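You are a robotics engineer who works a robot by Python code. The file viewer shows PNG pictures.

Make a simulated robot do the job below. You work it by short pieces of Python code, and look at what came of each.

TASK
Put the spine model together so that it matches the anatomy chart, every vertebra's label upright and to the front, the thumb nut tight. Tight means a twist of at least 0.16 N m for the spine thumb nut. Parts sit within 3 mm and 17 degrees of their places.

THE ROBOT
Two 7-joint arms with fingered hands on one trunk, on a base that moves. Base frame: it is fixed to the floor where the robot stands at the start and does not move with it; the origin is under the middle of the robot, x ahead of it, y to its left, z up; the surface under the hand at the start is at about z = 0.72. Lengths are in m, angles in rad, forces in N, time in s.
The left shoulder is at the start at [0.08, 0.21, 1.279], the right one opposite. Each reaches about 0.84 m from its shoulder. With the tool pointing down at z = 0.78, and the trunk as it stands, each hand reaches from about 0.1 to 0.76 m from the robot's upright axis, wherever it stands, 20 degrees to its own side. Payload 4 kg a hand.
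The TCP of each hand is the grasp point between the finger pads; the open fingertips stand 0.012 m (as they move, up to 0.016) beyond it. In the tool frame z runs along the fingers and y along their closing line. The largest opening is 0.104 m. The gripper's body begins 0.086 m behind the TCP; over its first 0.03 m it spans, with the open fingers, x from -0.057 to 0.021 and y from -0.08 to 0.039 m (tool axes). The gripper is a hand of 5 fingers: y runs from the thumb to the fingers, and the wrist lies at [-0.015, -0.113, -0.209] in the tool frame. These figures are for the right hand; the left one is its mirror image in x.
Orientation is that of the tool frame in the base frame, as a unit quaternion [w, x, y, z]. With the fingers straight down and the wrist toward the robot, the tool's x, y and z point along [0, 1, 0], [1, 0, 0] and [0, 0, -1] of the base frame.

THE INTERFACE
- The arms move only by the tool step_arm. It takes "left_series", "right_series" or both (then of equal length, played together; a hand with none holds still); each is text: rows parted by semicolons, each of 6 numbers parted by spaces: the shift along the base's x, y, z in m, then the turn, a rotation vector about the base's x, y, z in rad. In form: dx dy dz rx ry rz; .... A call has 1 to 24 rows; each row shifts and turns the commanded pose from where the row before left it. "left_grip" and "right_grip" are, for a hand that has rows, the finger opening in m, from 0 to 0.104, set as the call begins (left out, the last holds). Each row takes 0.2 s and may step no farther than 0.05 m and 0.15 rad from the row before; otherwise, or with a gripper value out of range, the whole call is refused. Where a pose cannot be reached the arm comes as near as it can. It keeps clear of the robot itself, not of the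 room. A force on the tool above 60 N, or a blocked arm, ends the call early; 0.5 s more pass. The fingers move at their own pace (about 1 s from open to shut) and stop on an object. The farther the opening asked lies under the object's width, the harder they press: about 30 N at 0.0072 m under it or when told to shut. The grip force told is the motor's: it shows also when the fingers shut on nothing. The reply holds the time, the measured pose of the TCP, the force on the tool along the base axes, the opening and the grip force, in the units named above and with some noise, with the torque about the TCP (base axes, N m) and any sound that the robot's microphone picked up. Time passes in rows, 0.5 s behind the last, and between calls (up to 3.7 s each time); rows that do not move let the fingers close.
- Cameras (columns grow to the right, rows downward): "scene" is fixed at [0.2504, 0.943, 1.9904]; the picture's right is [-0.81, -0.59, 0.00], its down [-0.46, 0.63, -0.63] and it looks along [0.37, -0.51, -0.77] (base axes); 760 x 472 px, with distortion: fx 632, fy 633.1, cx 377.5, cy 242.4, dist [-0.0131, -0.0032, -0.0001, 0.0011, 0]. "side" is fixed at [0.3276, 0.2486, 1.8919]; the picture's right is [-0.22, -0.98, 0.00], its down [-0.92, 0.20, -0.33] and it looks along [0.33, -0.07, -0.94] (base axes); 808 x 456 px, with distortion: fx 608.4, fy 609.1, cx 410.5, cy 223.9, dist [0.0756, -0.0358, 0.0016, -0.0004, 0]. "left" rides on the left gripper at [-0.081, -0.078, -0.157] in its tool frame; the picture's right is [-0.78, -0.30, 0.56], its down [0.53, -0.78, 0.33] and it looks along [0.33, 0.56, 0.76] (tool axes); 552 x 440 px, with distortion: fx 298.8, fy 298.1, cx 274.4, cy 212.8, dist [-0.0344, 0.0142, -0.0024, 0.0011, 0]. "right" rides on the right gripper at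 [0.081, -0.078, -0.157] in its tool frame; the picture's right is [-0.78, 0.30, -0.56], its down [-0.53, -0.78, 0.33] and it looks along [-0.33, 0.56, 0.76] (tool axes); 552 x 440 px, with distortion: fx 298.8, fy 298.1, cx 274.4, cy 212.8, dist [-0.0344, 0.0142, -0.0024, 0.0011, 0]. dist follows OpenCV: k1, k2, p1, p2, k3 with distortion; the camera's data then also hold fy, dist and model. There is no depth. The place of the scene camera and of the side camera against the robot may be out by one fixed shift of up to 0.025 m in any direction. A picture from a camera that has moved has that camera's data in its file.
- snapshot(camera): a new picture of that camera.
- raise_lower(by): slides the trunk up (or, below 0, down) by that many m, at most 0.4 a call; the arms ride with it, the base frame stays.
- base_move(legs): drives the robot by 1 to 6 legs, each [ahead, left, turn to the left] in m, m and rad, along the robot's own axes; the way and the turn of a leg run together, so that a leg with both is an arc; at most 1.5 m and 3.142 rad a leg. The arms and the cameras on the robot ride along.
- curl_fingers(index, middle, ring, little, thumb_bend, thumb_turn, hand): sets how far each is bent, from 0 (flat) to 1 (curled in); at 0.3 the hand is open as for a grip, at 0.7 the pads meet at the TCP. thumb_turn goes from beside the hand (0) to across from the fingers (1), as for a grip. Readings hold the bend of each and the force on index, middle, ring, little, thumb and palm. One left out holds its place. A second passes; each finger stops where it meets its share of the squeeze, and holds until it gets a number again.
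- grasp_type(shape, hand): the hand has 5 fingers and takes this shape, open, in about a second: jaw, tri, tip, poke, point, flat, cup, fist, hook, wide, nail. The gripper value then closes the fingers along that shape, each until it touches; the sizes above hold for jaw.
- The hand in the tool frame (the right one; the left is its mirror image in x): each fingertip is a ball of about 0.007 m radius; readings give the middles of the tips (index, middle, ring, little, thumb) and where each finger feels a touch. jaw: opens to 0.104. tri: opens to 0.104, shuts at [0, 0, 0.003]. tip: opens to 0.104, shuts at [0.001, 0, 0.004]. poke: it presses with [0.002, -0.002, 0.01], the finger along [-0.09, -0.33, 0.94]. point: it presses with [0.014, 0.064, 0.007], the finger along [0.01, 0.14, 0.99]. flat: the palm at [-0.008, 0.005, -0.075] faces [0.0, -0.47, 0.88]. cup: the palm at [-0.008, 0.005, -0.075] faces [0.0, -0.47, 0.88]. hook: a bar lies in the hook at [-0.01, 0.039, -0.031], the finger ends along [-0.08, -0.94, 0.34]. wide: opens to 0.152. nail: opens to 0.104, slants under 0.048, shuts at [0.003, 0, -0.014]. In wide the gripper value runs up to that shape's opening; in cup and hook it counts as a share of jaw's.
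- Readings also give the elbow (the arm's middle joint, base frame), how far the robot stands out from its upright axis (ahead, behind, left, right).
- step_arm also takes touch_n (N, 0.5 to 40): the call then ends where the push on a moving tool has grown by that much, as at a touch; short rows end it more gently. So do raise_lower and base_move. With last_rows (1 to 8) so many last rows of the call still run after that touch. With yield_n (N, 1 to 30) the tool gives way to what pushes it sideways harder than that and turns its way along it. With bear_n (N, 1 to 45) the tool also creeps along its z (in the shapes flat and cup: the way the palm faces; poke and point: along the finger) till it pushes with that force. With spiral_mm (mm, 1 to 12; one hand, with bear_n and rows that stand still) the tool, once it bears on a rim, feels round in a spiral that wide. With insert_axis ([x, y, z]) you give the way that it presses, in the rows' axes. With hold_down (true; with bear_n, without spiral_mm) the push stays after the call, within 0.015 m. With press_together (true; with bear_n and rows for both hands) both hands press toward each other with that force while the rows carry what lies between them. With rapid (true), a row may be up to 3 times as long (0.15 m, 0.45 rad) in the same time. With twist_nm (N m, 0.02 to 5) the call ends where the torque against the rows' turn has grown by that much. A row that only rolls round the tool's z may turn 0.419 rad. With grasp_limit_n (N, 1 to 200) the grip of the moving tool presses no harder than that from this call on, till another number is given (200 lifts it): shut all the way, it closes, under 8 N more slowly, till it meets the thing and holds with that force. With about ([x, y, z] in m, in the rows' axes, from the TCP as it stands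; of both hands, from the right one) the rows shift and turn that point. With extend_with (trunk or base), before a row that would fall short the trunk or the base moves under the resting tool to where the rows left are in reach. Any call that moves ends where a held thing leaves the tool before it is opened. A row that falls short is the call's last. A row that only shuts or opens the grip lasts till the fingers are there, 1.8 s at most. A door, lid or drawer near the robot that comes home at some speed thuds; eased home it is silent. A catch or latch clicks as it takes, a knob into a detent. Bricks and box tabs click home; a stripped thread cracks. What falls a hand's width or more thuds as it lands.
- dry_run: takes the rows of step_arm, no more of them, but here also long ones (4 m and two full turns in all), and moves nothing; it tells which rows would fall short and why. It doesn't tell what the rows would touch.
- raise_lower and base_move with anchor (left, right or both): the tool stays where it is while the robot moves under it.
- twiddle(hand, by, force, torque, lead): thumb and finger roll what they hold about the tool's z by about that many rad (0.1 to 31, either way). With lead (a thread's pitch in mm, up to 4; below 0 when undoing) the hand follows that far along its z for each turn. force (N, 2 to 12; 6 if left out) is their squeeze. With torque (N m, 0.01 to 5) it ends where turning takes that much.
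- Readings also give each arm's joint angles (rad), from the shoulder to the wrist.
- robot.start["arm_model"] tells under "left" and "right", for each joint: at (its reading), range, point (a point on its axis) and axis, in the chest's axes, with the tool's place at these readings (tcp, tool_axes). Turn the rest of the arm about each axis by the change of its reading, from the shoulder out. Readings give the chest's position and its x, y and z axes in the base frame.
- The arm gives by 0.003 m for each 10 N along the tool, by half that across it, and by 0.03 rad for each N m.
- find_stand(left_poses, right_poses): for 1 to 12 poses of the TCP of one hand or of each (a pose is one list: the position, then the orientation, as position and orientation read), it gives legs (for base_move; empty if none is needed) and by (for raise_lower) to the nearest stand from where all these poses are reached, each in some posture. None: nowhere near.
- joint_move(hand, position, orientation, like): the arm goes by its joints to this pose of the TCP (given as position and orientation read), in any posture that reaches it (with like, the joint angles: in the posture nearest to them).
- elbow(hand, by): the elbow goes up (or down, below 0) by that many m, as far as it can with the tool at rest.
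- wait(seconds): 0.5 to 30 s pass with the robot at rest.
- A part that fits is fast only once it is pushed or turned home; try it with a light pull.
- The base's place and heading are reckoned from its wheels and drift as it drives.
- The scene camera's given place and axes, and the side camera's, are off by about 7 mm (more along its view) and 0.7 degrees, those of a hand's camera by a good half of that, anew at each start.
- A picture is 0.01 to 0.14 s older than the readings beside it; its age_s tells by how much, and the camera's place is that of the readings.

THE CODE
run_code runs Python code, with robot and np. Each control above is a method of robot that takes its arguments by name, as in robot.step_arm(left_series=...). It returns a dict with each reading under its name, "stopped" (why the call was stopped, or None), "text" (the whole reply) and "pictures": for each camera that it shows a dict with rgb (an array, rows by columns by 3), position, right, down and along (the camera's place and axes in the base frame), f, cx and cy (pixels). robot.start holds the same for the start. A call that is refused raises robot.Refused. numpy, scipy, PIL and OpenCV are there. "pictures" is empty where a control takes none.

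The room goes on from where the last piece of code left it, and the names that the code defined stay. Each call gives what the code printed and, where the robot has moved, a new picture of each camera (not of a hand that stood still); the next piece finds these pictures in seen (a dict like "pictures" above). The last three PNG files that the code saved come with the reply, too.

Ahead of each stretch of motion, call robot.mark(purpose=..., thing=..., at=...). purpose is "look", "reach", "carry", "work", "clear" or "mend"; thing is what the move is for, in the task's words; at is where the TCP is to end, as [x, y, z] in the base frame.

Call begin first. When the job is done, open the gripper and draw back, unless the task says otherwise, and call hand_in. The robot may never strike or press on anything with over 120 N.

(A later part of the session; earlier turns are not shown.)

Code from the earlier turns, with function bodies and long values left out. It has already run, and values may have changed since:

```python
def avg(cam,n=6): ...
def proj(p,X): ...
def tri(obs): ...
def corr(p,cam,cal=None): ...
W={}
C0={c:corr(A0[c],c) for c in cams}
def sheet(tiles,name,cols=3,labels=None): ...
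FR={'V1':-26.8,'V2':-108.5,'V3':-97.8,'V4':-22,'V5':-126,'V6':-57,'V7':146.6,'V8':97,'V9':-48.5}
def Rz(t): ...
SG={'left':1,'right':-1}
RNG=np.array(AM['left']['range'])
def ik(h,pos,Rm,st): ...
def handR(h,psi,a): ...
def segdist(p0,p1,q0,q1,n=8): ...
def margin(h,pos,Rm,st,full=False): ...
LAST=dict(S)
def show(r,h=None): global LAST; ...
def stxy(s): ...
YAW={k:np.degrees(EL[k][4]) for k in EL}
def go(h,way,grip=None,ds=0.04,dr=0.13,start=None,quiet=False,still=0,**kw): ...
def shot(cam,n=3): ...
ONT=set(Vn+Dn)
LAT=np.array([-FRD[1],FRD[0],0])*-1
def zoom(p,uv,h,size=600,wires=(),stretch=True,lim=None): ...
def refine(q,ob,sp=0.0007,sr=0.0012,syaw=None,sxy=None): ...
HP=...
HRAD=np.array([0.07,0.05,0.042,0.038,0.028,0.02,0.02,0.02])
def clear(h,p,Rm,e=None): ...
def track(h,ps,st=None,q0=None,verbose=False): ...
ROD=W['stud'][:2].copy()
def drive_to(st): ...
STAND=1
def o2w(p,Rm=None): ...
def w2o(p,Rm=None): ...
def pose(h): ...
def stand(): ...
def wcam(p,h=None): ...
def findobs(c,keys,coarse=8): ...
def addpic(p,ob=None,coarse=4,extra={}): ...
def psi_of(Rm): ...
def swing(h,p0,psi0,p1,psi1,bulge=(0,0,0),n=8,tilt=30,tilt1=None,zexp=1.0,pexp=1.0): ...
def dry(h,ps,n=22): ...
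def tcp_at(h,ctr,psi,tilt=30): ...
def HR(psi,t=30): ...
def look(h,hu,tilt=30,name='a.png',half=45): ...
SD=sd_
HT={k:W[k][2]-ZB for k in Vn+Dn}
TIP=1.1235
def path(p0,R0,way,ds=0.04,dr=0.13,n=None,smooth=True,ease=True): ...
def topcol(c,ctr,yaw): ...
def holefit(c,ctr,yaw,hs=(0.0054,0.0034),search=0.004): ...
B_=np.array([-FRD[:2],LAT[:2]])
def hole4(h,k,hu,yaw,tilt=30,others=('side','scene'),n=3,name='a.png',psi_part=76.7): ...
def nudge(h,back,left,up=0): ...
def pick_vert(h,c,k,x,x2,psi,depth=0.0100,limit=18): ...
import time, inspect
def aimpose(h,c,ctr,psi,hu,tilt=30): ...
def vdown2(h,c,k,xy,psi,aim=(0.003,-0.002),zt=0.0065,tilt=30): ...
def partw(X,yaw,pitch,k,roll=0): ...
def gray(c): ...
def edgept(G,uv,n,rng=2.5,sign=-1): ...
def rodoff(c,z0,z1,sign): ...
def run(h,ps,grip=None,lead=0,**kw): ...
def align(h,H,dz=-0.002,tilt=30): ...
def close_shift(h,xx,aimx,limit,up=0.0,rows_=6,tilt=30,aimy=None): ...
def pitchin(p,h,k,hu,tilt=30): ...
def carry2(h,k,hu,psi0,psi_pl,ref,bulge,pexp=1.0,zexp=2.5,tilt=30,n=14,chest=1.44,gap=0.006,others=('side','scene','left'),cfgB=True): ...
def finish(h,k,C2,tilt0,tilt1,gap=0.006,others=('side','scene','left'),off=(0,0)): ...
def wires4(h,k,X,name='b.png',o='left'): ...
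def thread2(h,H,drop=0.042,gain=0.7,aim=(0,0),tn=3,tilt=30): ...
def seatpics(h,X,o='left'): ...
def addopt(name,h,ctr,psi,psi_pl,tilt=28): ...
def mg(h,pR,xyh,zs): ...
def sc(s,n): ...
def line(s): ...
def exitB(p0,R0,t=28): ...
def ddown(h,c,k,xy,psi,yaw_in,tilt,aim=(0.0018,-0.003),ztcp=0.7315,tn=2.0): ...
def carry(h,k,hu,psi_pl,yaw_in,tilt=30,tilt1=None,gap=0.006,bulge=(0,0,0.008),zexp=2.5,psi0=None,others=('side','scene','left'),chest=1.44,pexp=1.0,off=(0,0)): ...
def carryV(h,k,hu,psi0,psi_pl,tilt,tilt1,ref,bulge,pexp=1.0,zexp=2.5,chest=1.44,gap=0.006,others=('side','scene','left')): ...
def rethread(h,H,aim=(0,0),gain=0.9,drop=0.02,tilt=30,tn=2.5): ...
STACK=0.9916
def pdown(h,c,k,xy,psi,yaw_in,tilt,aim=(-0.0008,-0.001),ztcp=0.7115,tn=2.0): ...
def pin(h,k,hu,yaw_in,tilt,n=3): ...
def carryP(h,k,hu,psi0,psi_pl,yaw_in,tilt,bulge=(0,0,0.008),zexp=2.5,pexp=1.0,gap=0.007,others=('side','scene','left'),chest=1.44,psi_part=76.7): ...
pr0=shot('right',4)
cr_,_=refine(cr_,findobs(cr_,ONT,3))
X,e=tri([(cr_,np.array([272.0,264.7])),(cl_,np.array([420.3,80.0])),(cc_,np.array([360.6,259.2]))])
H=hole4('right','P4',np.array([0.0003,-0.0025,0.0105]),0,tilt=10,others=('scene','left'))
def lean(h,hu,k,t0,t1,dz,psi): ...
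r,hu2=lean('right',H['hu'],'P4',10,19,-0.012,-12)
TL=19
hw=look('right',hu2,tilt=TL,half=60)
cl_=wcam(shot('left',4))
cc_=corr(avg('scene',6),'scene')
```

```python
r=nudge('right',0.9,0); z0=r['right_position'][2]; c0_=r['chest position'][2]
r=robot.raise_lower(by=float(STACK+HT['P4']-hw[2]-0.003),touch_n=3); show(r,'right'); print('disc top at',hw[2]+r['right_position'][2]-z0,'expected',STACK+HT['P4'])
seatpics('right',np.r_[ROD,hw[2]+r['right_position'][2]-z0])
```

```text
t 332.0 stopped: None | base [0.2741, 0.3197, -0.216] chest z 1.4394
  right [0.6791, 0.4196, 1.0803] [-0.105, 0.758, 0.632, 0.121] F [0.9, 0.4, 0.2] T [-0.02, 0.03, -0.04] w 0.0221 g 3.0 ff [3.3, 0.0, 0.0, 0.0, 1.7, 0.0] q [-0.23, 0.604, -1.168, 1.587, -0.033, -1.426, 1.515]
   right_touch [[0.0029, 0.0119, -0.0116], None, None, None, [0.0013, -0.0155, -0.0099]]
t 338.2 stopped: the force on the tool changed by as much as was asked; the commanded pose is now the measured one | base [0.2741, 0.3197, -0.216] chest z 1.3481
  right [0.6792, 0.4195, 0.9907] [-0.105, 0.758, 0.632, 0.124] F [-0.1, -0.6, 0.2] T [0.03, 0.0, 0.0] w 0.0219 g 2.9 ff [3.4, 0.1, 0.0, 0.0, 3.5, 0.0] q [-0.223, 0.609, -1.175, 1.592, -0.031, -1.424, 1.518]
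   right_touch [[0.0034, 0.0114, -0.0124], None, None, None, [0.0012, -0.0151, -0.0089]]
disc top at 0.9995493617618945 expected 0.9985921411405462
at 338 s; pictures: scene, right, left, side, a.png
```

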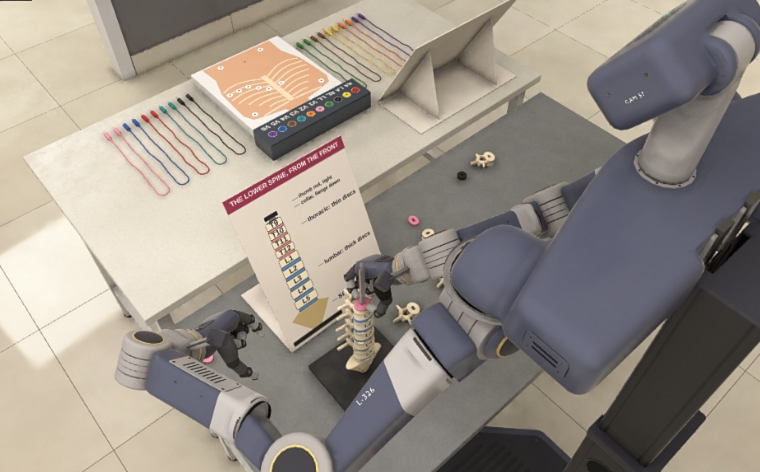

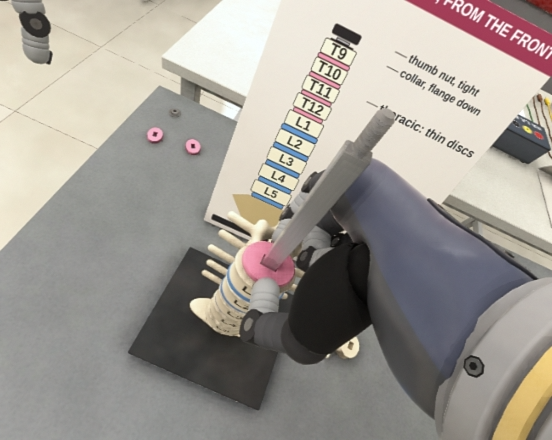

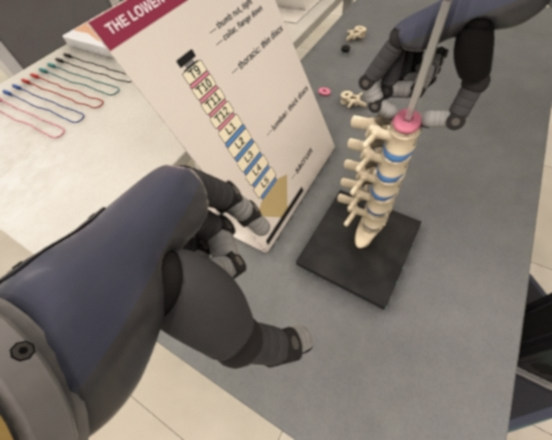

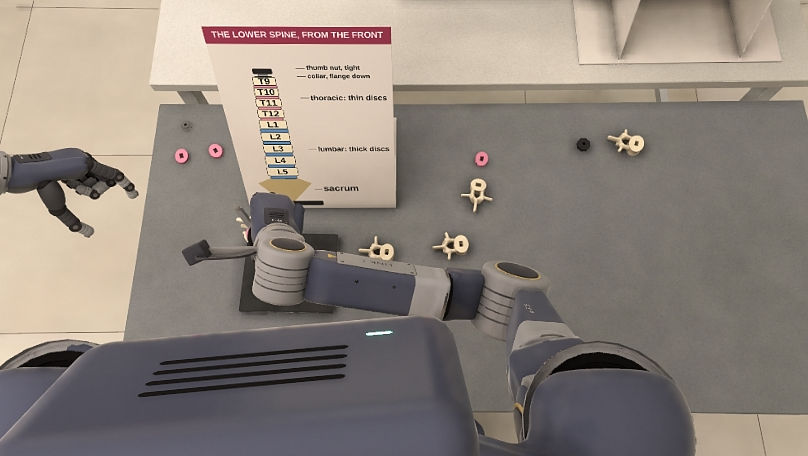

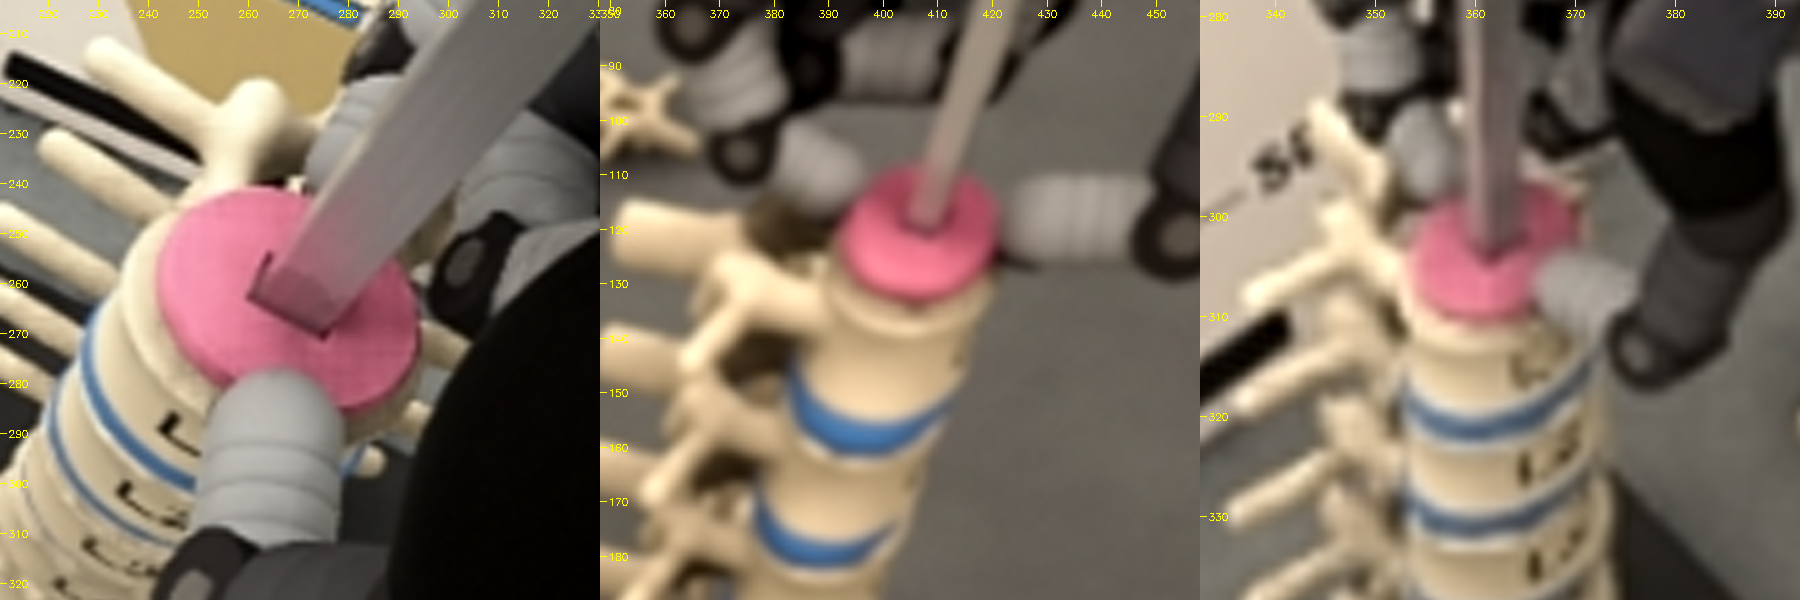

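```python
def ptcp(h,k,psi,tl=10,z=0.727): Rg=handR(h,psi,tl); return np.r_[W[k][:2],z]-Rg@np.array([0.002*-SG[h],-0.001,-0.014]),Rg
T={'T12pick':('right',tcp_at('right',W['V5']+[0,0,-0.01],FR['V5']+90,22),(1.15,1.2,1.26,1.34)),
 'rA':('right',tcp_at('right',np.r_[ROD,1.14],-103.3,22),(1.32,1.38,1.44)),
 'P3pick':('right',ptcp('right','P3',YAW['P3']+90),(1.15,1.2,1.26,1.34)),
 'P3pickL':('left',ptcp('left','P3',YAW['P3']+90),(1.15,1.2,1.26,1.34)),
 'rS10':('right',tcp_at('right',np.r_[ROD,1.125],-13.3,10),(1.32,1.38,1.44)),
 'lS10':('left',tcp_at('left',np.r_[ROD,1.125],-13.3,10),(1.32,1.38,1.44)),
 'T11pick':('right',tcp_at('right',W['V3']+[0,0,-0.01],FR['V3']+90,20),(1.15,1.2,1.26,1.34)),
 'T10pick':('right',tcp_at('right',W['V2']+[0,0,-0.01],FR['V2']+90,20),(1.15,1.2,1.26,1.34)),
 'nut':('right',tcp_at('right',W['nut'],-30,0),(1.15,1.2,1.26,1.34))}
grid=[(u,v,hd) for u in(0.1,0.13,0.16,0.19,0.22,0.25) for v in (0.05,0.1,0.14,0.18,0.22,0.26,0.3,0.34) for hd in(0,10,20,30,40,50,60,70,80)]
RES={s:{n:mg(hh,pR,stxy(s),zs) for n,(hh,pR,zs) in T.items()} for s in grid}
def ln(s): return str(s)+' '+' '.join('%s %.2f@%.2f'%(n,*v) for n,v in RES[s].items() if v[0]>0)
for s in sorted(grid,key=lambda s:-min(RES[s][n][0] for n in('T12pick','rA','P3pick','rS10','T11pick')))[:6]: print(ln(s))
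print()
for s in sorted(grid,key=lambda s:-min(RES[s][n][0] for n in('T12pick','rA','T11pick')))[:6]: print(ln(s))
print()
for s in sorted(grid,key=lambda s:-min(RES[s][n][0] for n in('P3pick','rS10')))[:6]: print(ln(s))
```

```text
(0.13, 0.18, 50) T12pick 0.37@1.15 rA 0.30@1.44 P3pick 0.37@1.15 rS10 0.52@1.32 lS10 0.49@1.32 T11pick 0.84@1.34 T10pick 0.97@1.34 nut 0.89@1.15
(0.13, 0.22, 40) T12pick 0.35@1.15 rA 0.32@1.44 P3pick 0.30@1.15 rS10 0.49@1.44 lS10 0.85@1.38 T11pick 0.90@1.34 T10pick 0.98@1.34 nut 0.85@1.15
(0.16, 0.22, 40) T12pick 0.52@1.15 rA 0.29@1.44 P3pick 0.48@1.15 rS10 0.45@1.38 lS10 0.94@1.44 T11pick 0.79@1.34 T10pick 0.92@1.34 nut 0.99@1.15
(0.16, 0.26, 40) T12pick 0.29@1.15 rA 0.39@1.38 P3pick 0.45@1.15 rS10 0.38@1.38 lS10 1.03@1.44 T11pick 0.77@1.34 T10pick 0.83@1.34 nut 0.90@1.15
(0.16, 0.18, 50) T12pick 0.42@1.15 rA 0.28@1.44 P3pick 0.44@1.15 rS10 0.44@1.38 lS10 0.67@1.32 T11pick 0.72@1.34 T10pick 0.91@1.34 nut 1.01@1.15
(0.19, 0.22, 50) T12pick 0.27@1.15 rA 0.35@1.38 P3pick 0.48@1.20 rS10 0.32@1.38 lS10 0.93@1.38 T11pick 0.57@1.34 T10pick 0.76@1.34 nut 0.93@1.15

(0.13, 0.22, 40) T12pick 0.35@1.15 rA 0.32@1.44 P3pick 0.30@1.15 rS10 0.49@1.44 lS10 0.85@1.38 T11pick 0.90@1.34 T10pick 0.98@1.34 nut 0.85@1.15
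(0.13, 0.18, 50) T12pick 0.37@1.15 rA 0.30@1.44 P3pick 0.37@1.15 rS10 0.52@1.32 lS10 0.49@1.32 T11pick 0.84@1.34 T10pick 0.97@1.34 nut 0.89@1.15
(0.22, 0.22, 50) T12pick 0.30@1.15 rA 0.31@1.44 P3pick 0.43@1.26 rS10 0.27@1.38 lS10 1.02@1.44 T11pick 0.49@1.34 T10pick 0.71@1.34 nut 0.95@1.20
(0.16, 0.22, 40) T12pick 0.52@1.15 rA 0.29@1.44 P3pick 0.48@1.15 rS10 0.45@1.38 lS10 0.94@1.44 T11pick 0.79@1.34 T10pick 0.92@1.34 nut 0.99@1.15
(0.16, 0.26, 40) T12pick 0.29@1.15 rA 0.39@1.38 P3pick 0.45@1.15 rS10 0.38@1.38 lS10 1.03@1.44 T11pick 0.77@1.34 T10pick 0.83@1.34 nut 0.90@1.15
(0.16, 0.18, 50) T12pick 0.42@1.15 rA 0.28@1.44 P3pick 0.44@1.15 rS10 0.44@1.38 lS10 0.67@1.32 T11pick 0.72@1.34 T10pick 0.91@1.34 nut 1.01@1.15

(0.19, 0.05, 50) T12pick 0.87@1.20 P3pick 0.64@1.20 rS10 0.84@1.38 lS10 0.21@1.32 T11pick 0.83@1.34 T10pick 0.99@1.26 nut 1.10@1.20
(0.19, 0.05, 40) T12pick 0.96@1.20 P3pick 0.69@1.15 rS10 0.64@1.32 lS10 0.56@1.32 T11pick 0.93@1.34 T10pick 0.99@1.26 nut 1.12@1.20
(0.19, 0.1, 30) T12pick 0.95@1.20 P3pick 0.68@1.15 rS10 0.60@1.44 lS10 0.93@1.44 T11pick 0.93@1.34 T10pick 1.02@1.26 nut 1.10@1.20
(0.25, 0.05, 60) T12pick 0.67@1.26 P3pick 0.60@1.26 rS10 0.68@1.44 lS10 0.24@1.32 T11pick 0.63@1.34 T10pick 0.95@1.26 nut 1.15@1.26
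(0.22, 0.18, 10) T12pick 0.92@1.15 P3pick 0.59@1.15 rS10 0.60@1.44 lS10 0.68@1.32 T11pick 0.94@1.34 T10pick 1.05@1.26 nut 1.07@1.15
(0.22, 0.05, 50) T12pick 0.86@1.26 P3pick 0.59@1.20 rS10 0.66@1.44 lS10 0.42@1.32 T11pick 0.77@1.34 T10pick 0.92@1.26 nut 1.10@1.26
at 338 s; pictures: none, as the robot has not moved
```

```python
STACK=0.9916+0.0068; h='right'; st=stand(); SR=stxy((0.16,0.225,40)); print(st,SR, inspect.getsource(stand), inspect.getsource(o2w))
def tostand(p,Rm,s0,s1):
    d=Rz(s1[2]-s0[2]); return np.array([s1[0],s1[1],0])+d@(np.array(p)-[s0[0],s0[1],0]),d@Rm
p0,R0=pose(h)
pV,RV=tcp_at(h,W['V5']+[0,0,-0.01],FR['V5']+90,22)
pm,Rmid=tostand(np.array([0.80,-0.16,0.94]),HR(-20,22),SR,st); print(pm,psi_of(Rmid))
w0=[(p0+[0,0,0.009]-LAT*0.003,R0),(p0+[0,0,0.018]-LAT*0.035,R0)]
way=w0+swing(h,w0[-1][0],-12,pm,psi_of(Rmid),n=10,tilt=19,tilt1=22,bulge=(0.03,-0.02,0.0))
ps=path(p0,R0,way,0.045,0.13); tr=track(h,ps[1:],verbose=True); print(len(ps),tr); print(dry(h,ps))
pl,Rl=pose('left'); el=o2w(LAST['left_elbow'])
for s in np.linspace(0,1,6):
    ss=np.array(st[:3])+(np.array(SR)-st[:3])*s
    a,Ra=tostand(pm,Rmid,st,ss); b,Rb=tostand(pl,Rl,st,ss); e,_=tostand(el,Rl,st,ss)
    print(a.round(2),clear('right',a,Ra).round(2),b.round(2),e.round(2),clear('left',b,Rb,e).round(2))
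cl_=wcam(shot('left',1)); c2=dict(cl_); d=Rz(SR[2]-st[2]); c2['position']=tostand(cl_['position'],np.eye(3),st,SR)[0]+[0,0,1.44-st[3]]
for a in('right','down','along'): c2[a]=d@cl_[a]
print(c2['position'],proj(c2,[[*ROD,TIP],[*ROD,0.9]]))
```

```text
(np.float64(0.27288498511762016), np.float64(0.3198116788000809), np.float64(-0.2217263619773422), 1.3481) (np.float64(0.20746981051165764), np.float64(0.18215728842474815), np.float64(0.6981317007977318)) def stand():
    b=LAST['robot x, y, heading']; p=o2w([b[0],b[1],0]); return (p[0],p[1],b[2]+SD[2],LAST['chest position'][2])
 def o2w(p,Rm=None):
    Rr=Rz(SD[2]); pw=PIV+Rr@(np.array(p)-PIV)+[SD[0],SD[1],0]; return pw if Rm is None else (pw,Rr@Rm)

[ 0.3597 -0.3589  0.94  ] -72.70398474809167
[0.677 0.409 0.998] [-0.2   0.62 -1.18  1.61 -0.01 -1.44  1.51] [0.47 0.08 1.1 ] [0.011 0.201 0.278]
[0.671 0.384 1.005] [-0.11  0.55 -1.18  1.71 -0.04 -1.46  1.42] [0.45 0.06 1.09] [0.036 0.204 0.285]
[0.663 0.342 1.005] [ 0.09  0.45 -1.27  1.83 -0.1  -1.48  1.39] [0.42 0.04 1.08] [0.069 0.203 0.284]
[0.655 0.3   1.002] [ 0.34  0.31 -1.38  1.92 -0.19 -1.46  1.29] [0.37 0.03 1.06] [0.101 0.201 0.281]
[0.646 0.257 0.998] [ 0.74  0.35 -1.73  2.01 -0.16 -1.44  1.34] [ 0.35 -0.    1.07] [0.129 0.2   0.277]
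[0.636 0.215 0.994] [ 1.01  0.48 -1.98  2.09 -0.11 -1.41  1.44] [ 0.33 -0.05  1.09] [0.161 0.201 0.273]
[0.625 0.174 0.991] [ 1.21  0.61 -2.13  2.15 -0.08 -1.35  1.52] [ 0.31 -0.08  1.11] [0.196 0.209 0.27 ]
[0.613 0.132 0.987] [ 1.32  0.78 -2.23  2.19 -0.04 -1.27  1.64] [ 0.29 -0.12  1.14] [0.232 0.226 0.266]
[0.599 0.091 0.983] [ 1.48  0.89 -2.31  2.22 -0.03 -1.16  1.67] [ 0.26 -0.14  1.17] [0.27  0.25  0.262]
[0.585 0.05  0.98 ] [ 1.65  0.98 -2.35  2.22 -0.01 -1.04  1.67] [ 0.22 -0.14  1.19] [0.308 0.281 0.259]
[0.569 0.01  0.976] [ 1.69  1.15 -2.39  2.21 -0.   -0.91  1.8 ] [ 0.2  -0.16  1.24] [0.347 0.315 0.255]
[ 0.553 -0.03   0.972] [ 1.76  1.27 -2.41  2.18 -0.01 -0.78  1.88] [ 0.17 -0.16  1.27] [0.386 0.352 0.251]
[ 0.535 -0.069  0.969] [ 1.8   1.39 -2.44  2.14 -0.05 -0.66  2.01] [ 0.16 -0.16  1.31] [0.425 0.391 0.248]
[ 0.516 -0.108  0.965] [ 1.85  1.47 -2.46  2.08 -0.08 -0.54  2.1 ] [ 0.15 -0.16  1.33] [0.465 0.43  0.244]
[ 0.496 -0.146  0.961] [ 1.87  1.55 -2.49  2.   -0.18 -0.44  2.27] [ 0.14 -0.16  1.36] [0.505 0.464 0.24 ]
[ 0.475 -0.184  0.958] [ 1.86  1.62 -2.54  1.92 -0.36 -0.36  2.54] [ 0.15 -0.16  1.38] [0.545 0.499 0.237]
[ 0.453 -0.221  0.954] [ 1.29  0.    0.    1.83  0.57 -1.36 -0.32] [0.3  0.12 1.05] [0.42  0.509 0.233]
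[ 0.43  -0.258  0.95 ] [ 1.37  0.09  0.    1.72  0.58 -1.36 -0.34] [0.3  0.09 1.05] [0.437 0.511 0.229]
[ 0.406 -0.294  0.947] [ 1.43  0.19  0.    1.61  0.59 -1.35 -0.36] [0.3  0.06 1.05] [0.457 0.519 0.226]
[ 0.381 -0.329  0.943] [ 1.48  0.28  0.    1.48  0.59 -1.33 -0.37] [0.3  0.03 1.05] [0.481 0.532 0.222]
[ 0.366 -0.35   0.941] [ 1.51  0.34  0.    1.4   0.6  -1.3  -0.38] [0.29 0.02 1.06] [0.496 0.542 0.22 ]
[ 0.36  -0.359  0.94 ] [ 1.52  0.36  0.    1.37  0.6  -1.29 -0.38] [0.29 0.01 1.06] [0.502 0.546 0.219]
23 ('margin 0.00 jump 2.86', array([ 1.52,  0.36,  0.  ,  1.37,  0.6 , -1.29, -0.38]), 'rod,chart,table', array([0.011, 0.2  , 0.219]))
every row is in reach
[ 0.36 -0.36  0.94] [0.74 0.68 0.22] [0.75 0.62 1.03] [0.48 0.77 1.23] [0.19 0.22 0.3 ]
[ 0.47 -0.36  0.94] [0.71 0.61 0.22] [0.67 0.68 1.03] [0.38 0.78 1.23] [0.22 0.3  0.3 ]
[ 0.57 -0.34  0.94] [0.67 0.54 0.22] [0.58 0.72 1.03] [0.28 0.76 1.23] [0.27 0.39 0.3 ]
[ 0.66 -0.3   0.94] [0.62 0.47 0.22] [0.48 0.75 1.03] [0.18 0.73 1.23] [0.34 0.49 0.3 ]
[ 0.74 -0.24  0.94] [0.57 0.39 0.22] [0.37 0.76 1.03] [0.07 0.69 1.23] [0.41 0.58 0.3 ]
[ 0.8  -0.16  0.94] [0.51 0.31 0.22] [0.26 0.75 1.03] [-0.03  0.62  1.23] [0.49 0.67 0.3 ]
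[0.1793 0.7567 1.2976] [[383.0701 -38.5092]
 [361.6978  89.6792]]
at 338 s; pictures: scene, side
```

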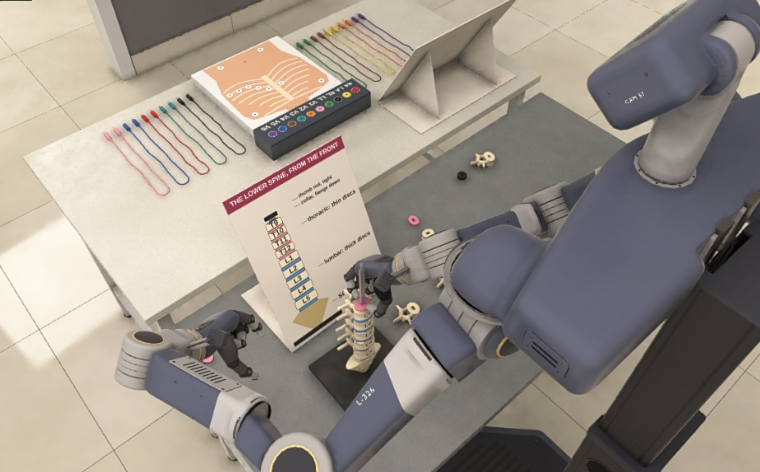

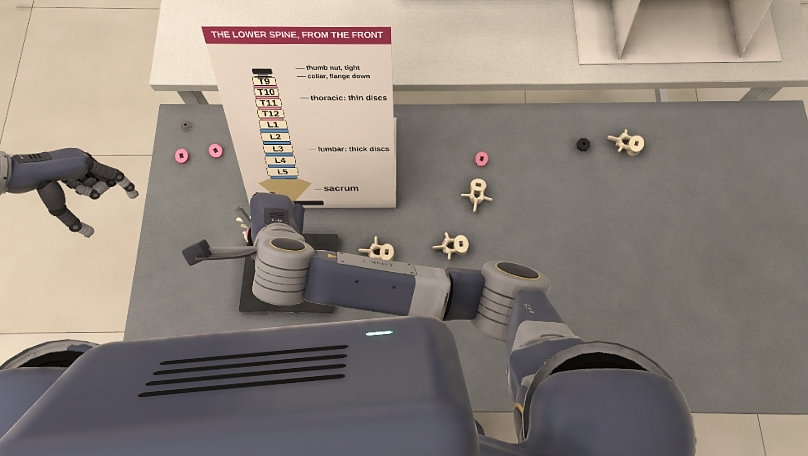

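```python
pm,Rmid=tostand(np.array([0.80,-0.10,0.90]),HR(-10,22),SR,st); print(pm,psi_of(Rmid))
way=w0+[(np.array([0.672,0.27,0.995]),HR(-14,19)),(np.array([0.685,0.10,0.96]),HR(-22,20)),(np.array([0.65,-0.07,0.93]),HR(-36,21)),(np.array([0.55,-0.22,0.91]),HR(-51,22)),(pm,Rmid)]
ps=path(p0,R0,way,0.045,0.13); tr=track(h,ps[1:],verbose=True); print(len(ps),tr); print(dry(h,ps)); PS_OUT=ps; QM=tr[1]
def occl(h,p,Rm,e,X,cam):
    pts=p+HP[h][:6]@Rm.T; rad=HRAD[:6]*[0.75,0.85,0.85,0.85,0.8,0.7]; pts=np.vstack([pts,e+(pts[0]-e)*np.linspace(0,0.9,8)[:,None]]); rad=np.r_[rad,np.full(8,0.045)]
    return (segdist(pts,pts,np.array(X),np.array(cam),1)-rad).round(3)
for tl in(18,24,30):
    pR=tcp_at(h,np.r_[ROD,1.14],-103.3,tl); m=margin(h,*pR,(*SR,1.44),True); print(tl,m)
    for cam in('side','scene'): print(cam,occl(h,*pR,m[2],[*ROD,1.152],C0[cam]['position']))
```

```text
[ 0.4075 -0.3225  0.9   ] -62.70398474809167
[0.677 0.409 0.998] [-0.2   0.62 -1.18  1.61 -0.01 -1.44  1.51] [0.47 0.08 1.1 ] [0.011 0.201 0.278]
[0.673 0.384 1.005] [-0.11  0.55 -1.18  1.71 -0.04 -1.46  1.42] [0.45 0.06 1.09] [0.035 0.203 0.284]
[0.671 0.341 1.003] [ 0.1   0.46 -1.25  1.81 -0.06 -1.44  1.32] [0.42 0.04 1.08] [0.067 0.195 0.283]
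[0.672 0.298 0.998] [ 0.36  0.37 -1.36  1.88 -0.07 -1.38  1.21] [0.38 0.02 1.07] [0.095 0.184 0.277]
[0.674 0.255 0.991] [ 0.68  0.29 -1.51  1.93 -0.06 -1.32  1.07] [0.34 0.02 1.06] [0.121 0.172 0.271]
[0.676 0.212 0.983] [ 0.99  0.34 -1.72  1.95  0.01 -1.25  1.04] [ 0.32 -0.01  1.07] [0.152 0.158 0.262]
[0.68  0.169 0.974] [ 1.17  0.46 -1.84  1.95  0.11 -1.17  1.06] [ 0.31 -0.04  1.08] [0.186 0.149 0.254]
[0.682 0.127 0.966] [ 1.29  0.56 -1.89  1.93  0.2  -1.07  1.06] [ 0.3  -0.07  1.1 ] [0.223 0.152 0.245]
[0.68  0.084 0.957] [ 1.42  0.61 -1.92  1.91  0.27 -1.    1.01] [ 0.27 -0.08  1.11] [0.261 0.171 0.237]
[0.673 0.042 0.95 ] [ 1.5   0.71 -1.97  1.89  0.32 -0.91  1.05] [ 0.25 -0.1   1.13] [0.3   0.201 0.229]
[0.664 0.    0.942] [ 1.54  0.85 -2.02  1.86  0.37 -0.8   1.15] [ 0.24 -0.13  1.16] [0.339 0.237 0.221]
[ 0.654 -0.041  0.935] [ 1.59  0.94 -2.05  1.81  0.42 -0.7   1.18] [ 0.23 -0.14  1.18] [0.378 0.275 0.214]
[ 0.639 -0.081  0.929] [ 1.63  1.03 -2.09  1.77  0.45 -0.6   1.23] [ 0.21 -0.15  1.2 ] [0.417 0.317 0.208]
[ 0.618 -0.118  0.924] [ 1.69  1.11 -2.14  1.73  0.47 -0.51  1.29] [ 0.2  -0.15  1.22] [0.454 0.358 0.203]
[ 0.594 -0.154  0.919] [ 1.73  1.19 -2.2   1.69  0.48 -0.41  1.36] [ 0.18 -0.16  1.25] [0.492 0.396 0.198]
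[ 0.569 -0.19   0.914] [ 1.76  1.26 -2.25  1.64  0.46 -0.31  1.45] [ 0.17 -0.16  1.27] [0.529 0.434 0.193]
[ 0.541 -0.222  0.91 ] [ 1.81  1.29 -2.27  1.58  0.53 -0.23  1.41] [ 0.16 -0.16  1.28] [0.565 0.473 0.189]
[ 0.508 -0.25   0.907] [ 1.84  1.36 -2.34  1.53  0.42 -0.13  1.59] [ 0.15 -0.16  1.3 ] [0.599 0.511 0.186]
[ 0.473 -0.275  0.905] [ 1.86  1.42 -2.42  1.48 -0.4  -0.05  2.48] [ 0.15 -0.16  1.32] [0.632 0.55  0.184]
[ 0.438 -0.301  0.902] [ 1.86  1.46 -2.5   1.41  1.26  0.1   0.9 ] [ 0.15 -0.16  1.33] [0.666 0.589 0.181]
[ 0.416 -0.316  0.901] [ 1.87  1.48 -2.54  1.36  1.08  0.16  1.13] [ 0.15 -0.16  1.34] [0.686 0.612 0.18 ]
[ 0.407 -0.323  0.9  ] [ 1.59  0.29 -0.2   1.34  0.69 -1.22 -0.49] [0.28 0.03 1.05] [0.488 0.542 0.179]
23 ('margin 0.00 jump 2.34', array([ 1.59,  0.29, -0.2 ,  1.34,  0.69, -1.22, -0.49]), 'rod,chart,table', array([0.011, 0.149, 0.179]))
every row is in reach
18 (np.float64(0.32079440722122765), array([-0.8446,  1.4928,  1.8718,  0.848 , -2.3069, -1.6863,  2.6614]), array([0.3923, 0.372 , 1.4225]))
side [ 0.112  0.065  0.021 -0.014  0.125  0.119  0.103  0.086  0.073  0.066  0.066  0.074  0.087  0.104]
scene [-0.012 -0.023 -0.022  0.005  0.093  0.064  0.211  0.174  0.136  0.099  0.062  0.026 -0.009 -0.024]
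24 (np.float64(0.2905975139129984), array([-0.904 ,  1.421 ,  1.7548,  0.8608, -2.2387, -1.6963,  2.7114]), array([0.374 , 0.3685, 1.3989]))
side [ 0.114  0.067  0.024 -0.007  0.118  0.115  0.128  0.109  0.093  0.083  0.079  0.083  0.092  0.107]
scene [-0.026 -0.037 -0.02   0.007  0.077  0.047  0.224  0.186  0.148  0.11   0.072  0.034 -0.004 -0.042]
30 (np.float64(0.25050662838326243), array([-0.9521,  1.3139,  1.576 ,  0.8626, -2.1109, -1.7407,  2.7515]), array([0.36  , 0.3597, 1.3639]))
side [0.118 0.071 0.029 0.001 0.112 0.113 0.154 0.132 0.114 0.101 0.093 0.093 0.099 0.112]
scene [-0.025 -0.027 -0.012  0.01   0.06   0.029  0.238  0.199  0.161  0.123  0.085  0.047  0.011 -0.02 ]
at 338 s; pictures: scene, side
```

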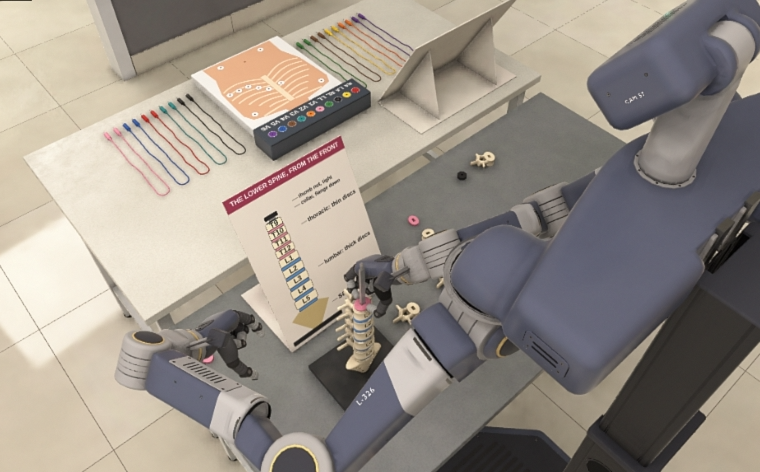

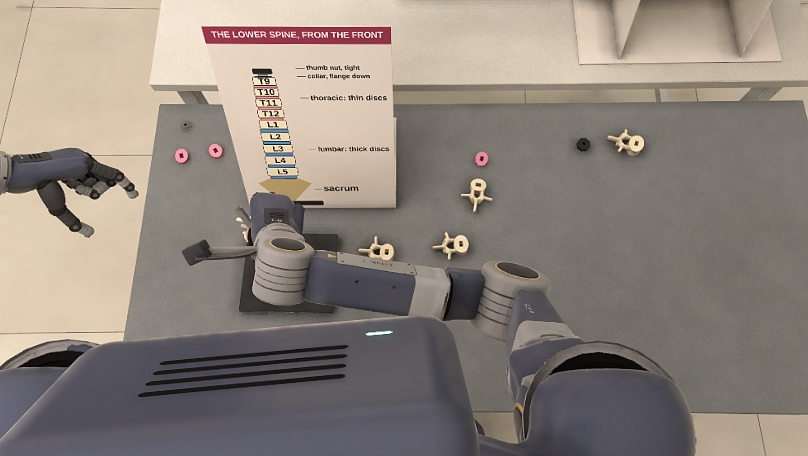

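```python
pR=tcp_at(h,np.r_[ROD,1.14],-103.3,22)
for SRx in [SR,stxy((0.13,0.22,45)),stxy((0.16,0.24,45))]:
    Q,E,w,sh=ik(h,*pR,(*SRx,1.44)); m=np.minimum(Q-RNG[:,0],RNG[:,1]-Q).min(1); sel=np.where(Q[:,5]<0)[0]
    print('stand',np.round(SRx,3),len(sel))
    for j in sel[np.argsort(Q[sel,2])][::max(1,len(sel)//10)]: print('  ',Q[j].round(2),E[j].round(2),m[j].round(2))
Q,E,w,sh=ik(h,pV,RV,(*SR,1.17)); m=np.minimum(Q-RNG[:,0],RNG[:,1]-Q).min(1); sel=np.where(Q[:,5]<0)[0]
print('pick')
for j in sel[np.argsort(Q[sel,2])][::max(1,len(sel)//10)]: print('  ',Q[j].round(2),E[j].round(2),m[j].round(2))
j=sel[np.abs(Q[sel,2]+0.6).argmin()]; pa=pV+[0,0,0.27]
ps2=path(pa,RV,swing(h,pa,-36,pR[0],-103.3,n=12,zexp=2.5,bulge=(0.0,0,0.01),tilt=22),0.045,0.13); print(len(ps2),track(h,ps2[1:],(*SR,1.44),Q[j],verbose=True))
```

```text
stand [0.207 0.182 0.698] 33
   [-0.21  1.71 -2.52  0.86  2.17 -1.73 -2.86] [0.59 0.3  1.5 ] 0.04
   [-0.14  1.66 -2.32  0.86  1.98 -1.8  -2.81] [0.61 0.28 1.48] 0.19
   [-0.09  1.59 -2.13  0.86  1.8  -1.89 -2.78] [0.63 0.27 1.46] 0.12
   [-0.05  1.51 -1.94  0.86  1.62 -1.97 -2.77] [0.64 0.26 1.43] 0.03
   [-0.85  1.14  1.1   0.86 -1.61 -1.98  2.58] [0.39 0.34 1.31] 0.03
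   [-0.88  1.23  1.3   0.86 -1.79 -1.89  2.59] [0.38 0.35 1.33] 0.12
   [-0.9   1.31  1.5   0.86 -1.98 -1.81  2.62] [0.38 0.36 1.36] 0.2
   [-0.89  1.4   1.69  0.86 -2.16 -1.73  2.66] [0.38 0.37 1.39] 0.28
   [-0.88  1.48  1.88  0.86 -2.34 -1.66  2.72] [0.38 0.37 1.42] 0.28
   [-0.84  1.56  2.07  0.86 -2.53 -1.61  2.79] [0.39 0.37 1.45] 0.22
   [-0.79  1.64  2.26  0.86 -2.72 -1.56  2.86] [0.41 0.37 1.47] 0.14
stand [0.177 0.184 0.785] 33
   [-0.05  1.73 -2.52  0.91  2.13 -1.7  -2.88] [0.59 0.3  1.5 ] 0.05
   [ 0.02  1.67 -2.32  0.91  1.95 -1.78 -2.83] [0.61 0.29 1.48] 0.17
   [ 0.08  1.6  -2.13  0.91  1.77 -1.87 -2.81] [0.62 0.27 1.46] 0.14
   [ 0.12  1.52 -1.94  0.91  1.59 -1.96 -2.8 ] [0.63 0.26 1.43] 0.05
   [-0.72  1.1   1.04  0.91 -1.57 -1.97  2.51] [0.38 0.36 1.3 ] 0.04
   [-0.76  1.19  1.25  0.91 -1.75 -1.88  2.52] [0.37 0.37 1.32] 0.13
   [-0.78  1.28  1.44  0.91 -1.94 -1.79  2.54] [0.36 0.38 1.35] 0.22
   [-0.78  1.37  1.63  0.91 -2.12 -1.71  2.58] [0.36 0.39 1.38] 0.3
   [-0.77  1.46  1.82  0.91 -2.3  -1.63  2.64] [0.37 0.39 1.41] 0.36
   [-0.74  1.55  2.    0.91 -2.49 -1.57  2.71] [0.38 0.39 1.44] 0.3
   [-0.69  1.63  2.19  0.91 -2.68 -1.52  2.78] [0.39 0.39 1.47] 0.19
stand [0.211 0.197 0.785] 33
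   [-0.06  1.79 -2.51  1.07  2.17 -1.65 -2.76] [0.62 0.31 1.52] 0.05
   [ 0.03  1.72 -2.32  1.07  2.   -1.75 -2.71] [0.64 0.3  1.5 ] 0.25
   [ 0.09  1.63 -2.13  1.07  1.83 -1.85 -2.68] [0.66 0.28 1.47] 0.16
   [ 0.14  1.54 -1.95  1.07  1.65 -1.95 -2.66] [0.67 0.27 1.44] 0.05
   [-0.87  1.09  1.15  1.07 -1.64 -1.96  2.47] [0.38 0.36 1.29] 0.05
   [-0.9   1.19  1.35  1.07 -1.82 -1.85  2.49] [0.36 0.38 1.32] 0.15
   [-0.92  1.29  1.54  1.07 -1.99 -1.75  2.53] [0.36 0.39 1.36] 0.26
   [-0.91  1.4   1.71  1.07 -2.16 -1.66  2.58] [0.36 0.4  1.39] 0.35
   [-0.89  1.5   1.89  1.07 -2.34 -1.58  2.65] [0.37 0.4  1.43] 0.36
   [-0.84  1.6   2.07  1.07 -2.52 -1.51  2.73] [0.38 0.4  1.46] 0.27
   [-0.78  1.69  2.26  1.07 -2.71 -1.45  2.82] [0.4  0.4  1.49] 0.15
pick
   [-1.63 -0.82 -2.53  0.67  0.26 -1.09 -0.66] [ 0.55 -0.07  0.95] 0.04
   [-1.76 -0.94 -1.98  0.67 -0.12 -1.1  -0.84] [ 0.6  -0.06  0.99] 0.11
   [-1.79 -1.1  -1.5   0.67 -0.5  -1.05 -1.02] [ 0.63 -0.07  1.04] 0.05
   [ 1.73  0.77  0.    0.67  0.64 -1.02 -0.5 ] [ 0.5  -0.09  0.94] 0.14
   [ 1.51  0.82  0.61  0.67  0.26 -1.09 -0.66] [ 0.55 -0.07  0.95] 0.35
   [ 1.38  0.94  1.16  0.67 -0.12 -1.1  -0.84] [ 0.6  -0.06  0.99] 0.49
   [-1.04 -1.1   1.5   0.67  1.93 -0.59 -0.33] [ 0.43 -0.2   1.04] 0.05
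   [-1.04 -1.03  1.7   0.67  1.71 -0.65 -0.3 ] [ 0.43 -0.18  1.01] 0.12
   [ 1.38  1.21  1.96  0.67 -0.77 -0.98 -1.12] [ 0.64 -0.09  1.07] 0.49
   [ 1.43  1.29  2.2   0.67 -0.99 -0.91 -1.2 ] [ 0.63 -0.11  1.1 ] 0.36
   [-1.18 -0.83  2.45  0.67  1.09 -0.88 -0.35] [ 0.45 -0.13  0.96] 0.12
[ 0.804 -0.332  1.01 ] [ 1.83  0.72 -0.28  0.79  0.77 -0.99 -0.36] [ 0.48 -0.1   1.2 ] [0.498 0.444 0.289]
[ 0.802 -0.306  1.023] [ 1.62  0.61  0.11  0.99  0.5  -1.1  -0.32] [ 0.5  -0.05  1.18] [0.443 0.422 0.302]
[ 0.799 -0.266  1.042] [ 1.53  0.47  0.14  1.25  0.41 -1.15 -0.14] [ 0.49 -0.01  1.16] [0.413 0.39  0.321]
[ 0.795 -0.225  1.059] [ 1.41  0.36  0.18  1.47  0.31 -1.19  0.04] [0.47 0.02 1.15] [0.39  0.361 0.338]
[ 0.791 -0.183  1.075] [ 1.24  0.26  0.24  1.65  0.2  -1.22  0.22] [0.46 0.05 1.15] [0.373 0.331 0.354]
[ 0.786 -0.141  1.089] [ 1.01  0.18  0.35  1.81  0.07 -1.25  0.41] [0.44 0.07 1.14] [0.363 0.297 0.362]
[ 0.78  -0.099  1.102] [ 1.17  0.1   0.    1.93 -0.06 -1.3   0.67] [0.41 0.07 1.14] [0.375 0.266 0.36 ]
[ 0.774 -0.056  1.112] [ 0.99  0.04  0.    2.03 -0.23 -1.37  0.89] [0.4  0.07 1.14] [0.362 0.24  0.36 ]
[ 0.767 -0.013  1.122] [ 0.78  0.02  0.    2.08 -0.4  -1.48  1.12] [0.39 0.07 1.14] [0.339 0.22  0.36 ]
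[0.759 0.03  1.129] [ 0.55  0.04  0.    2.1  -0.56 -1.62  1.32] [0.39 0.07 1.14] [0.298 0.207 0.36 ]
[0.751 0.073 1.135] [ 0.34  0.09  0.    2.08 -0.69 -1.78  1.5 ] [0.41 0.07 1.14] [0.26  0.202 0.36 ]
[0.743 0.117 1.14 ] [ 0.15  0.16  0.    2.01 -0.79 -1.93  1.65] [0.43 0.09 1.14] [0.225 0.203 0.361]
[0.734 0.16  1.144] [-0.42  0.28  0.49  1.92 -0.97 -1.97  1.71] [0.42 0.14 1.15] [0.195 0.205 0.367]
[0.724 0.204 1.146] [-0.67  0.43  0.68  1.8  -1.14 -1.99  1.79] [0.41 0.18 1.16] [0.162 0.216 0.381]
[0.715 0.247 1.147] [-0.8   0.58  0.79  1.66 -1.27 -1.98  1.9 ] [0.4  0.23 1.18] [0.119 0.234 0.402]
[0.705 0.291 1.147] [-0.91  0.77  0.95  1.49 -1.44 -1.93  2.03] [0.38 0.27 1.22] [0.078 0.254 0.426]
[0.694 0.334 1.146] [-0.98  0.99  1.16  1.3  -1.64 -1.85  2.2 ] [0.36 0.32 1.27] [0.04  0.273 0.425]
[0.684 0.378 1.145] [-0.96  1.19  1.35  1.08 -1.84 -1.8   2.42] [0.36 0.35 1.32] [0.019 0.292 0.424]
[0.678 0.404 1.144] [-0.92  1.27  1.45  0.93 -1.93 -1.8   2.56] [0.37 0.36 1.35] [0.026 0.304 0.423]
[0.675 0.414 1.143] [-0.9   1.31  1.5   0.86 -1.98 -1.81  2.62] [0.38 0.36 1.36] [0.033 0.307 0.422]
21 ('margin 0.02 jump 0.57', array([-0.9 ,  1.31,  1.5 ,  0.86, -1.98, -1.81,  2.62]), 'rod,chart,table', array([0.019, 0.202, 0.289]))
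at 338 s; pictures: none, as the robot has not moved
```

```python
ps=PS_OUT
robot.mark(purpose='clear',thing='thin pink disc',at=[float(v) for v in ps[3][0]])
r=run(h,ps[:4],grip=0.036,lead=2)
if not r['stopped']:
    robot.mark(purpose='reach',thing='vertebra T12',at=[float(v) for v in pV])
    r=run(h,ps[3:])
    ps0=shot('side',5); pc0=shot('scene',5); cl_=wcam(shot('left',4)); X=np.r_[ROD,STACK]
    sheet([zoom(corr(ps0,'side'),proj(corr(ps0,'side'),X)[0],30),zoom(corr(pc0,'scene'),proj(corr(pc0,'scene'),X)[0]+[0,8],25),zoom(cl_,proj(cl_,X)[0]+[0,15],45)],'a.png',3); print(LAST['right_elbow'],LAST['stands out'])
```

```text
t 340.6 stopped: None | base [0.2741, 0.3197, -0.216] chest z 1.3483
  right [0.6737, 0.3428, 0.9997] [-0.103, 0.763, 0.625, 0.125] F [0.1, 0.3, -0.4] T [0.0, 0.01, -0.02] w 0.0354 g 0.1 ff [0.0, 0.0, 0.1, 0.1, 0.0, 0.0] q [0.129, 0.438, -1.274, 1.817, -0.075, -1.422, 1.312]
t 344.9 stopped: None | base [0.2741, 0.3197, -0.216] chest z 1.3495
  right [0.4112, -0.3233, 0.9003] [-0.043, 0.953, 0.235, 0.187] F [-0.9, 0.4, 0.5] T [-0.01, -0.02, -0.02] w 0.0354 g 0.0 ff [0.1, 0.1, 0.0, 0.1, 0.1, 0.0] q [1.578, 0.291, -0.185, 1.325, 0.698, -1.223, -0.501]
[0.2863, 0.0318, 1.0553] [0.481, 0.27, 0.622, 0.674]
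at 345 s; pictures: scene, right, side, a.png
```

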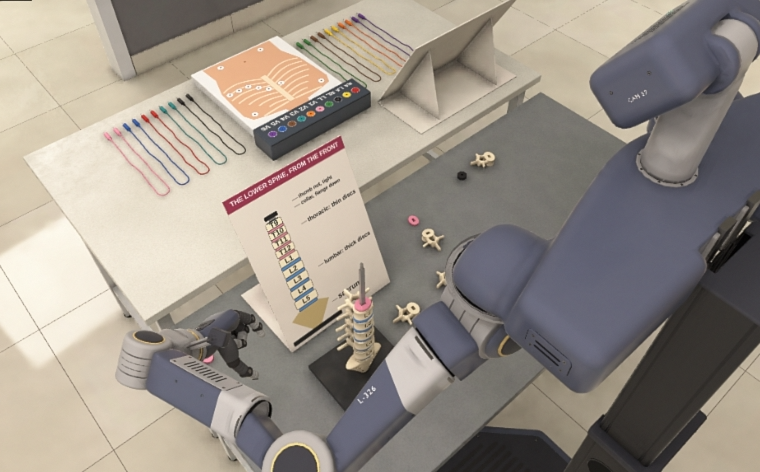

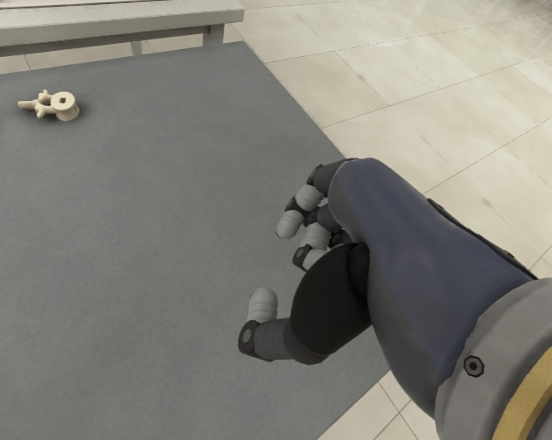

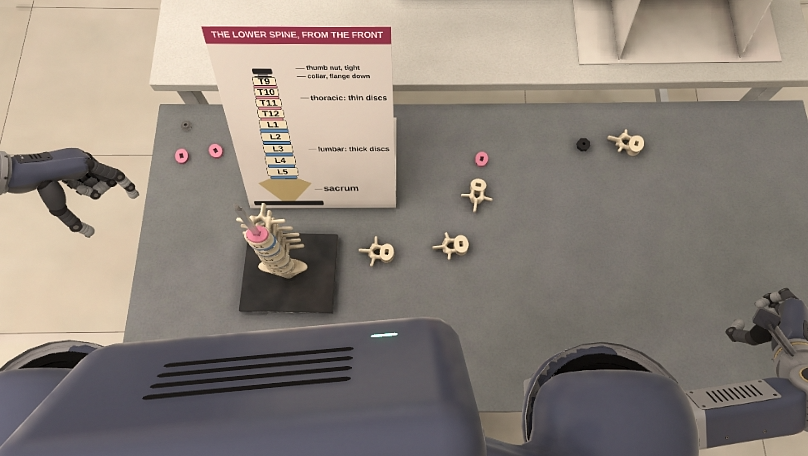

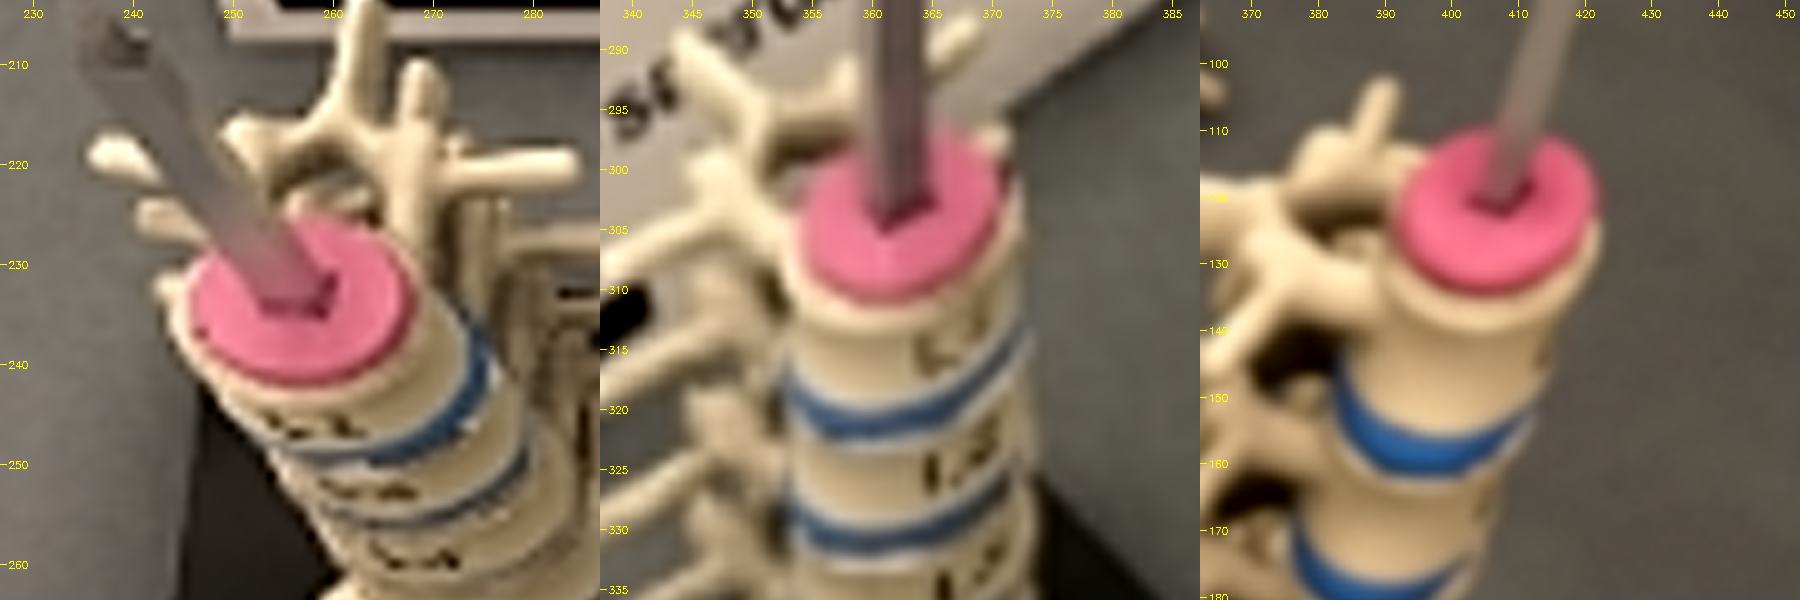

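```python
SR=stxy((0.158,0.228,42))
def driveW(s):
    p=w2o([s[0],s[1],0]); leg=drive_to((p[0],p[1],s[2]-SD[2])); print('leg',leg); r=robot.base_move(legs=[leg]); show(r); return r
r=robot.grasp_type(shape='tip',hand='right'); show(r,'right')
r=driveW(SR); STAND+=1
p_=shot('right',3); print(addpic(p_,coarse=12).keys()); p2_=shot('left',3); print(addpic(p2_,coarse=12).keys())
```

```text
t 345.8 stopped: None | base [0.2741, 0.3197, -0.216] chest z 1.3495
  right [0.4107, -0.3248, 0.9016] [-0.043, 0.953, 0.235, 0.187] F [0.4, 0.0, -0.1] T [0.03, 0.02, 0.02] w 0.0952 g 0.2 ff [0.0, 0.1, 0.0, 0.0, 0.1, 0.0] q [1.578, 0.293, -0.187, 1.326, 0.698, -1.223, -0.499]
leg [-0.10230142736446997, -0.11746153841406665, 0.9547646478149606]
t 348.8 stopped: None | base [0.2148, 0.1823, 0.756] chest z 1.3492
  left [0.2319, 0.751, 1.026] [0.185, 0.676, 0.689, -0.185] F [0.3, -1.0, -0.4] T [0.02, 0.01, -0.01] w 0.0665 g 0.1 ff [0.0, 0.0, 0.1, 0.0, 0.0, 0.0] q [1.408, 1.159, -1.475, 1.075, 1.967, -1.553, -0.941]
  right [0.8235, -0.0638, 0.8999] [-0.125, 0.733, 0.653, 0.144] F [1.0, 0.4, -0.6] T [0.03, 0.0, -0.01] w 0.1001 g 0.0 ff [0.1, 0.1, 0.0, 0.1, 0.1, 0.1] q [1.578, 0.293, -0.187, 1.326, 0.696, -1.223, -0.499]
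dict_keys(['P3', 'V4'])
dict_keys(['V2', 'V3'])
at 349 s; pictures: scene, right, left, side
```

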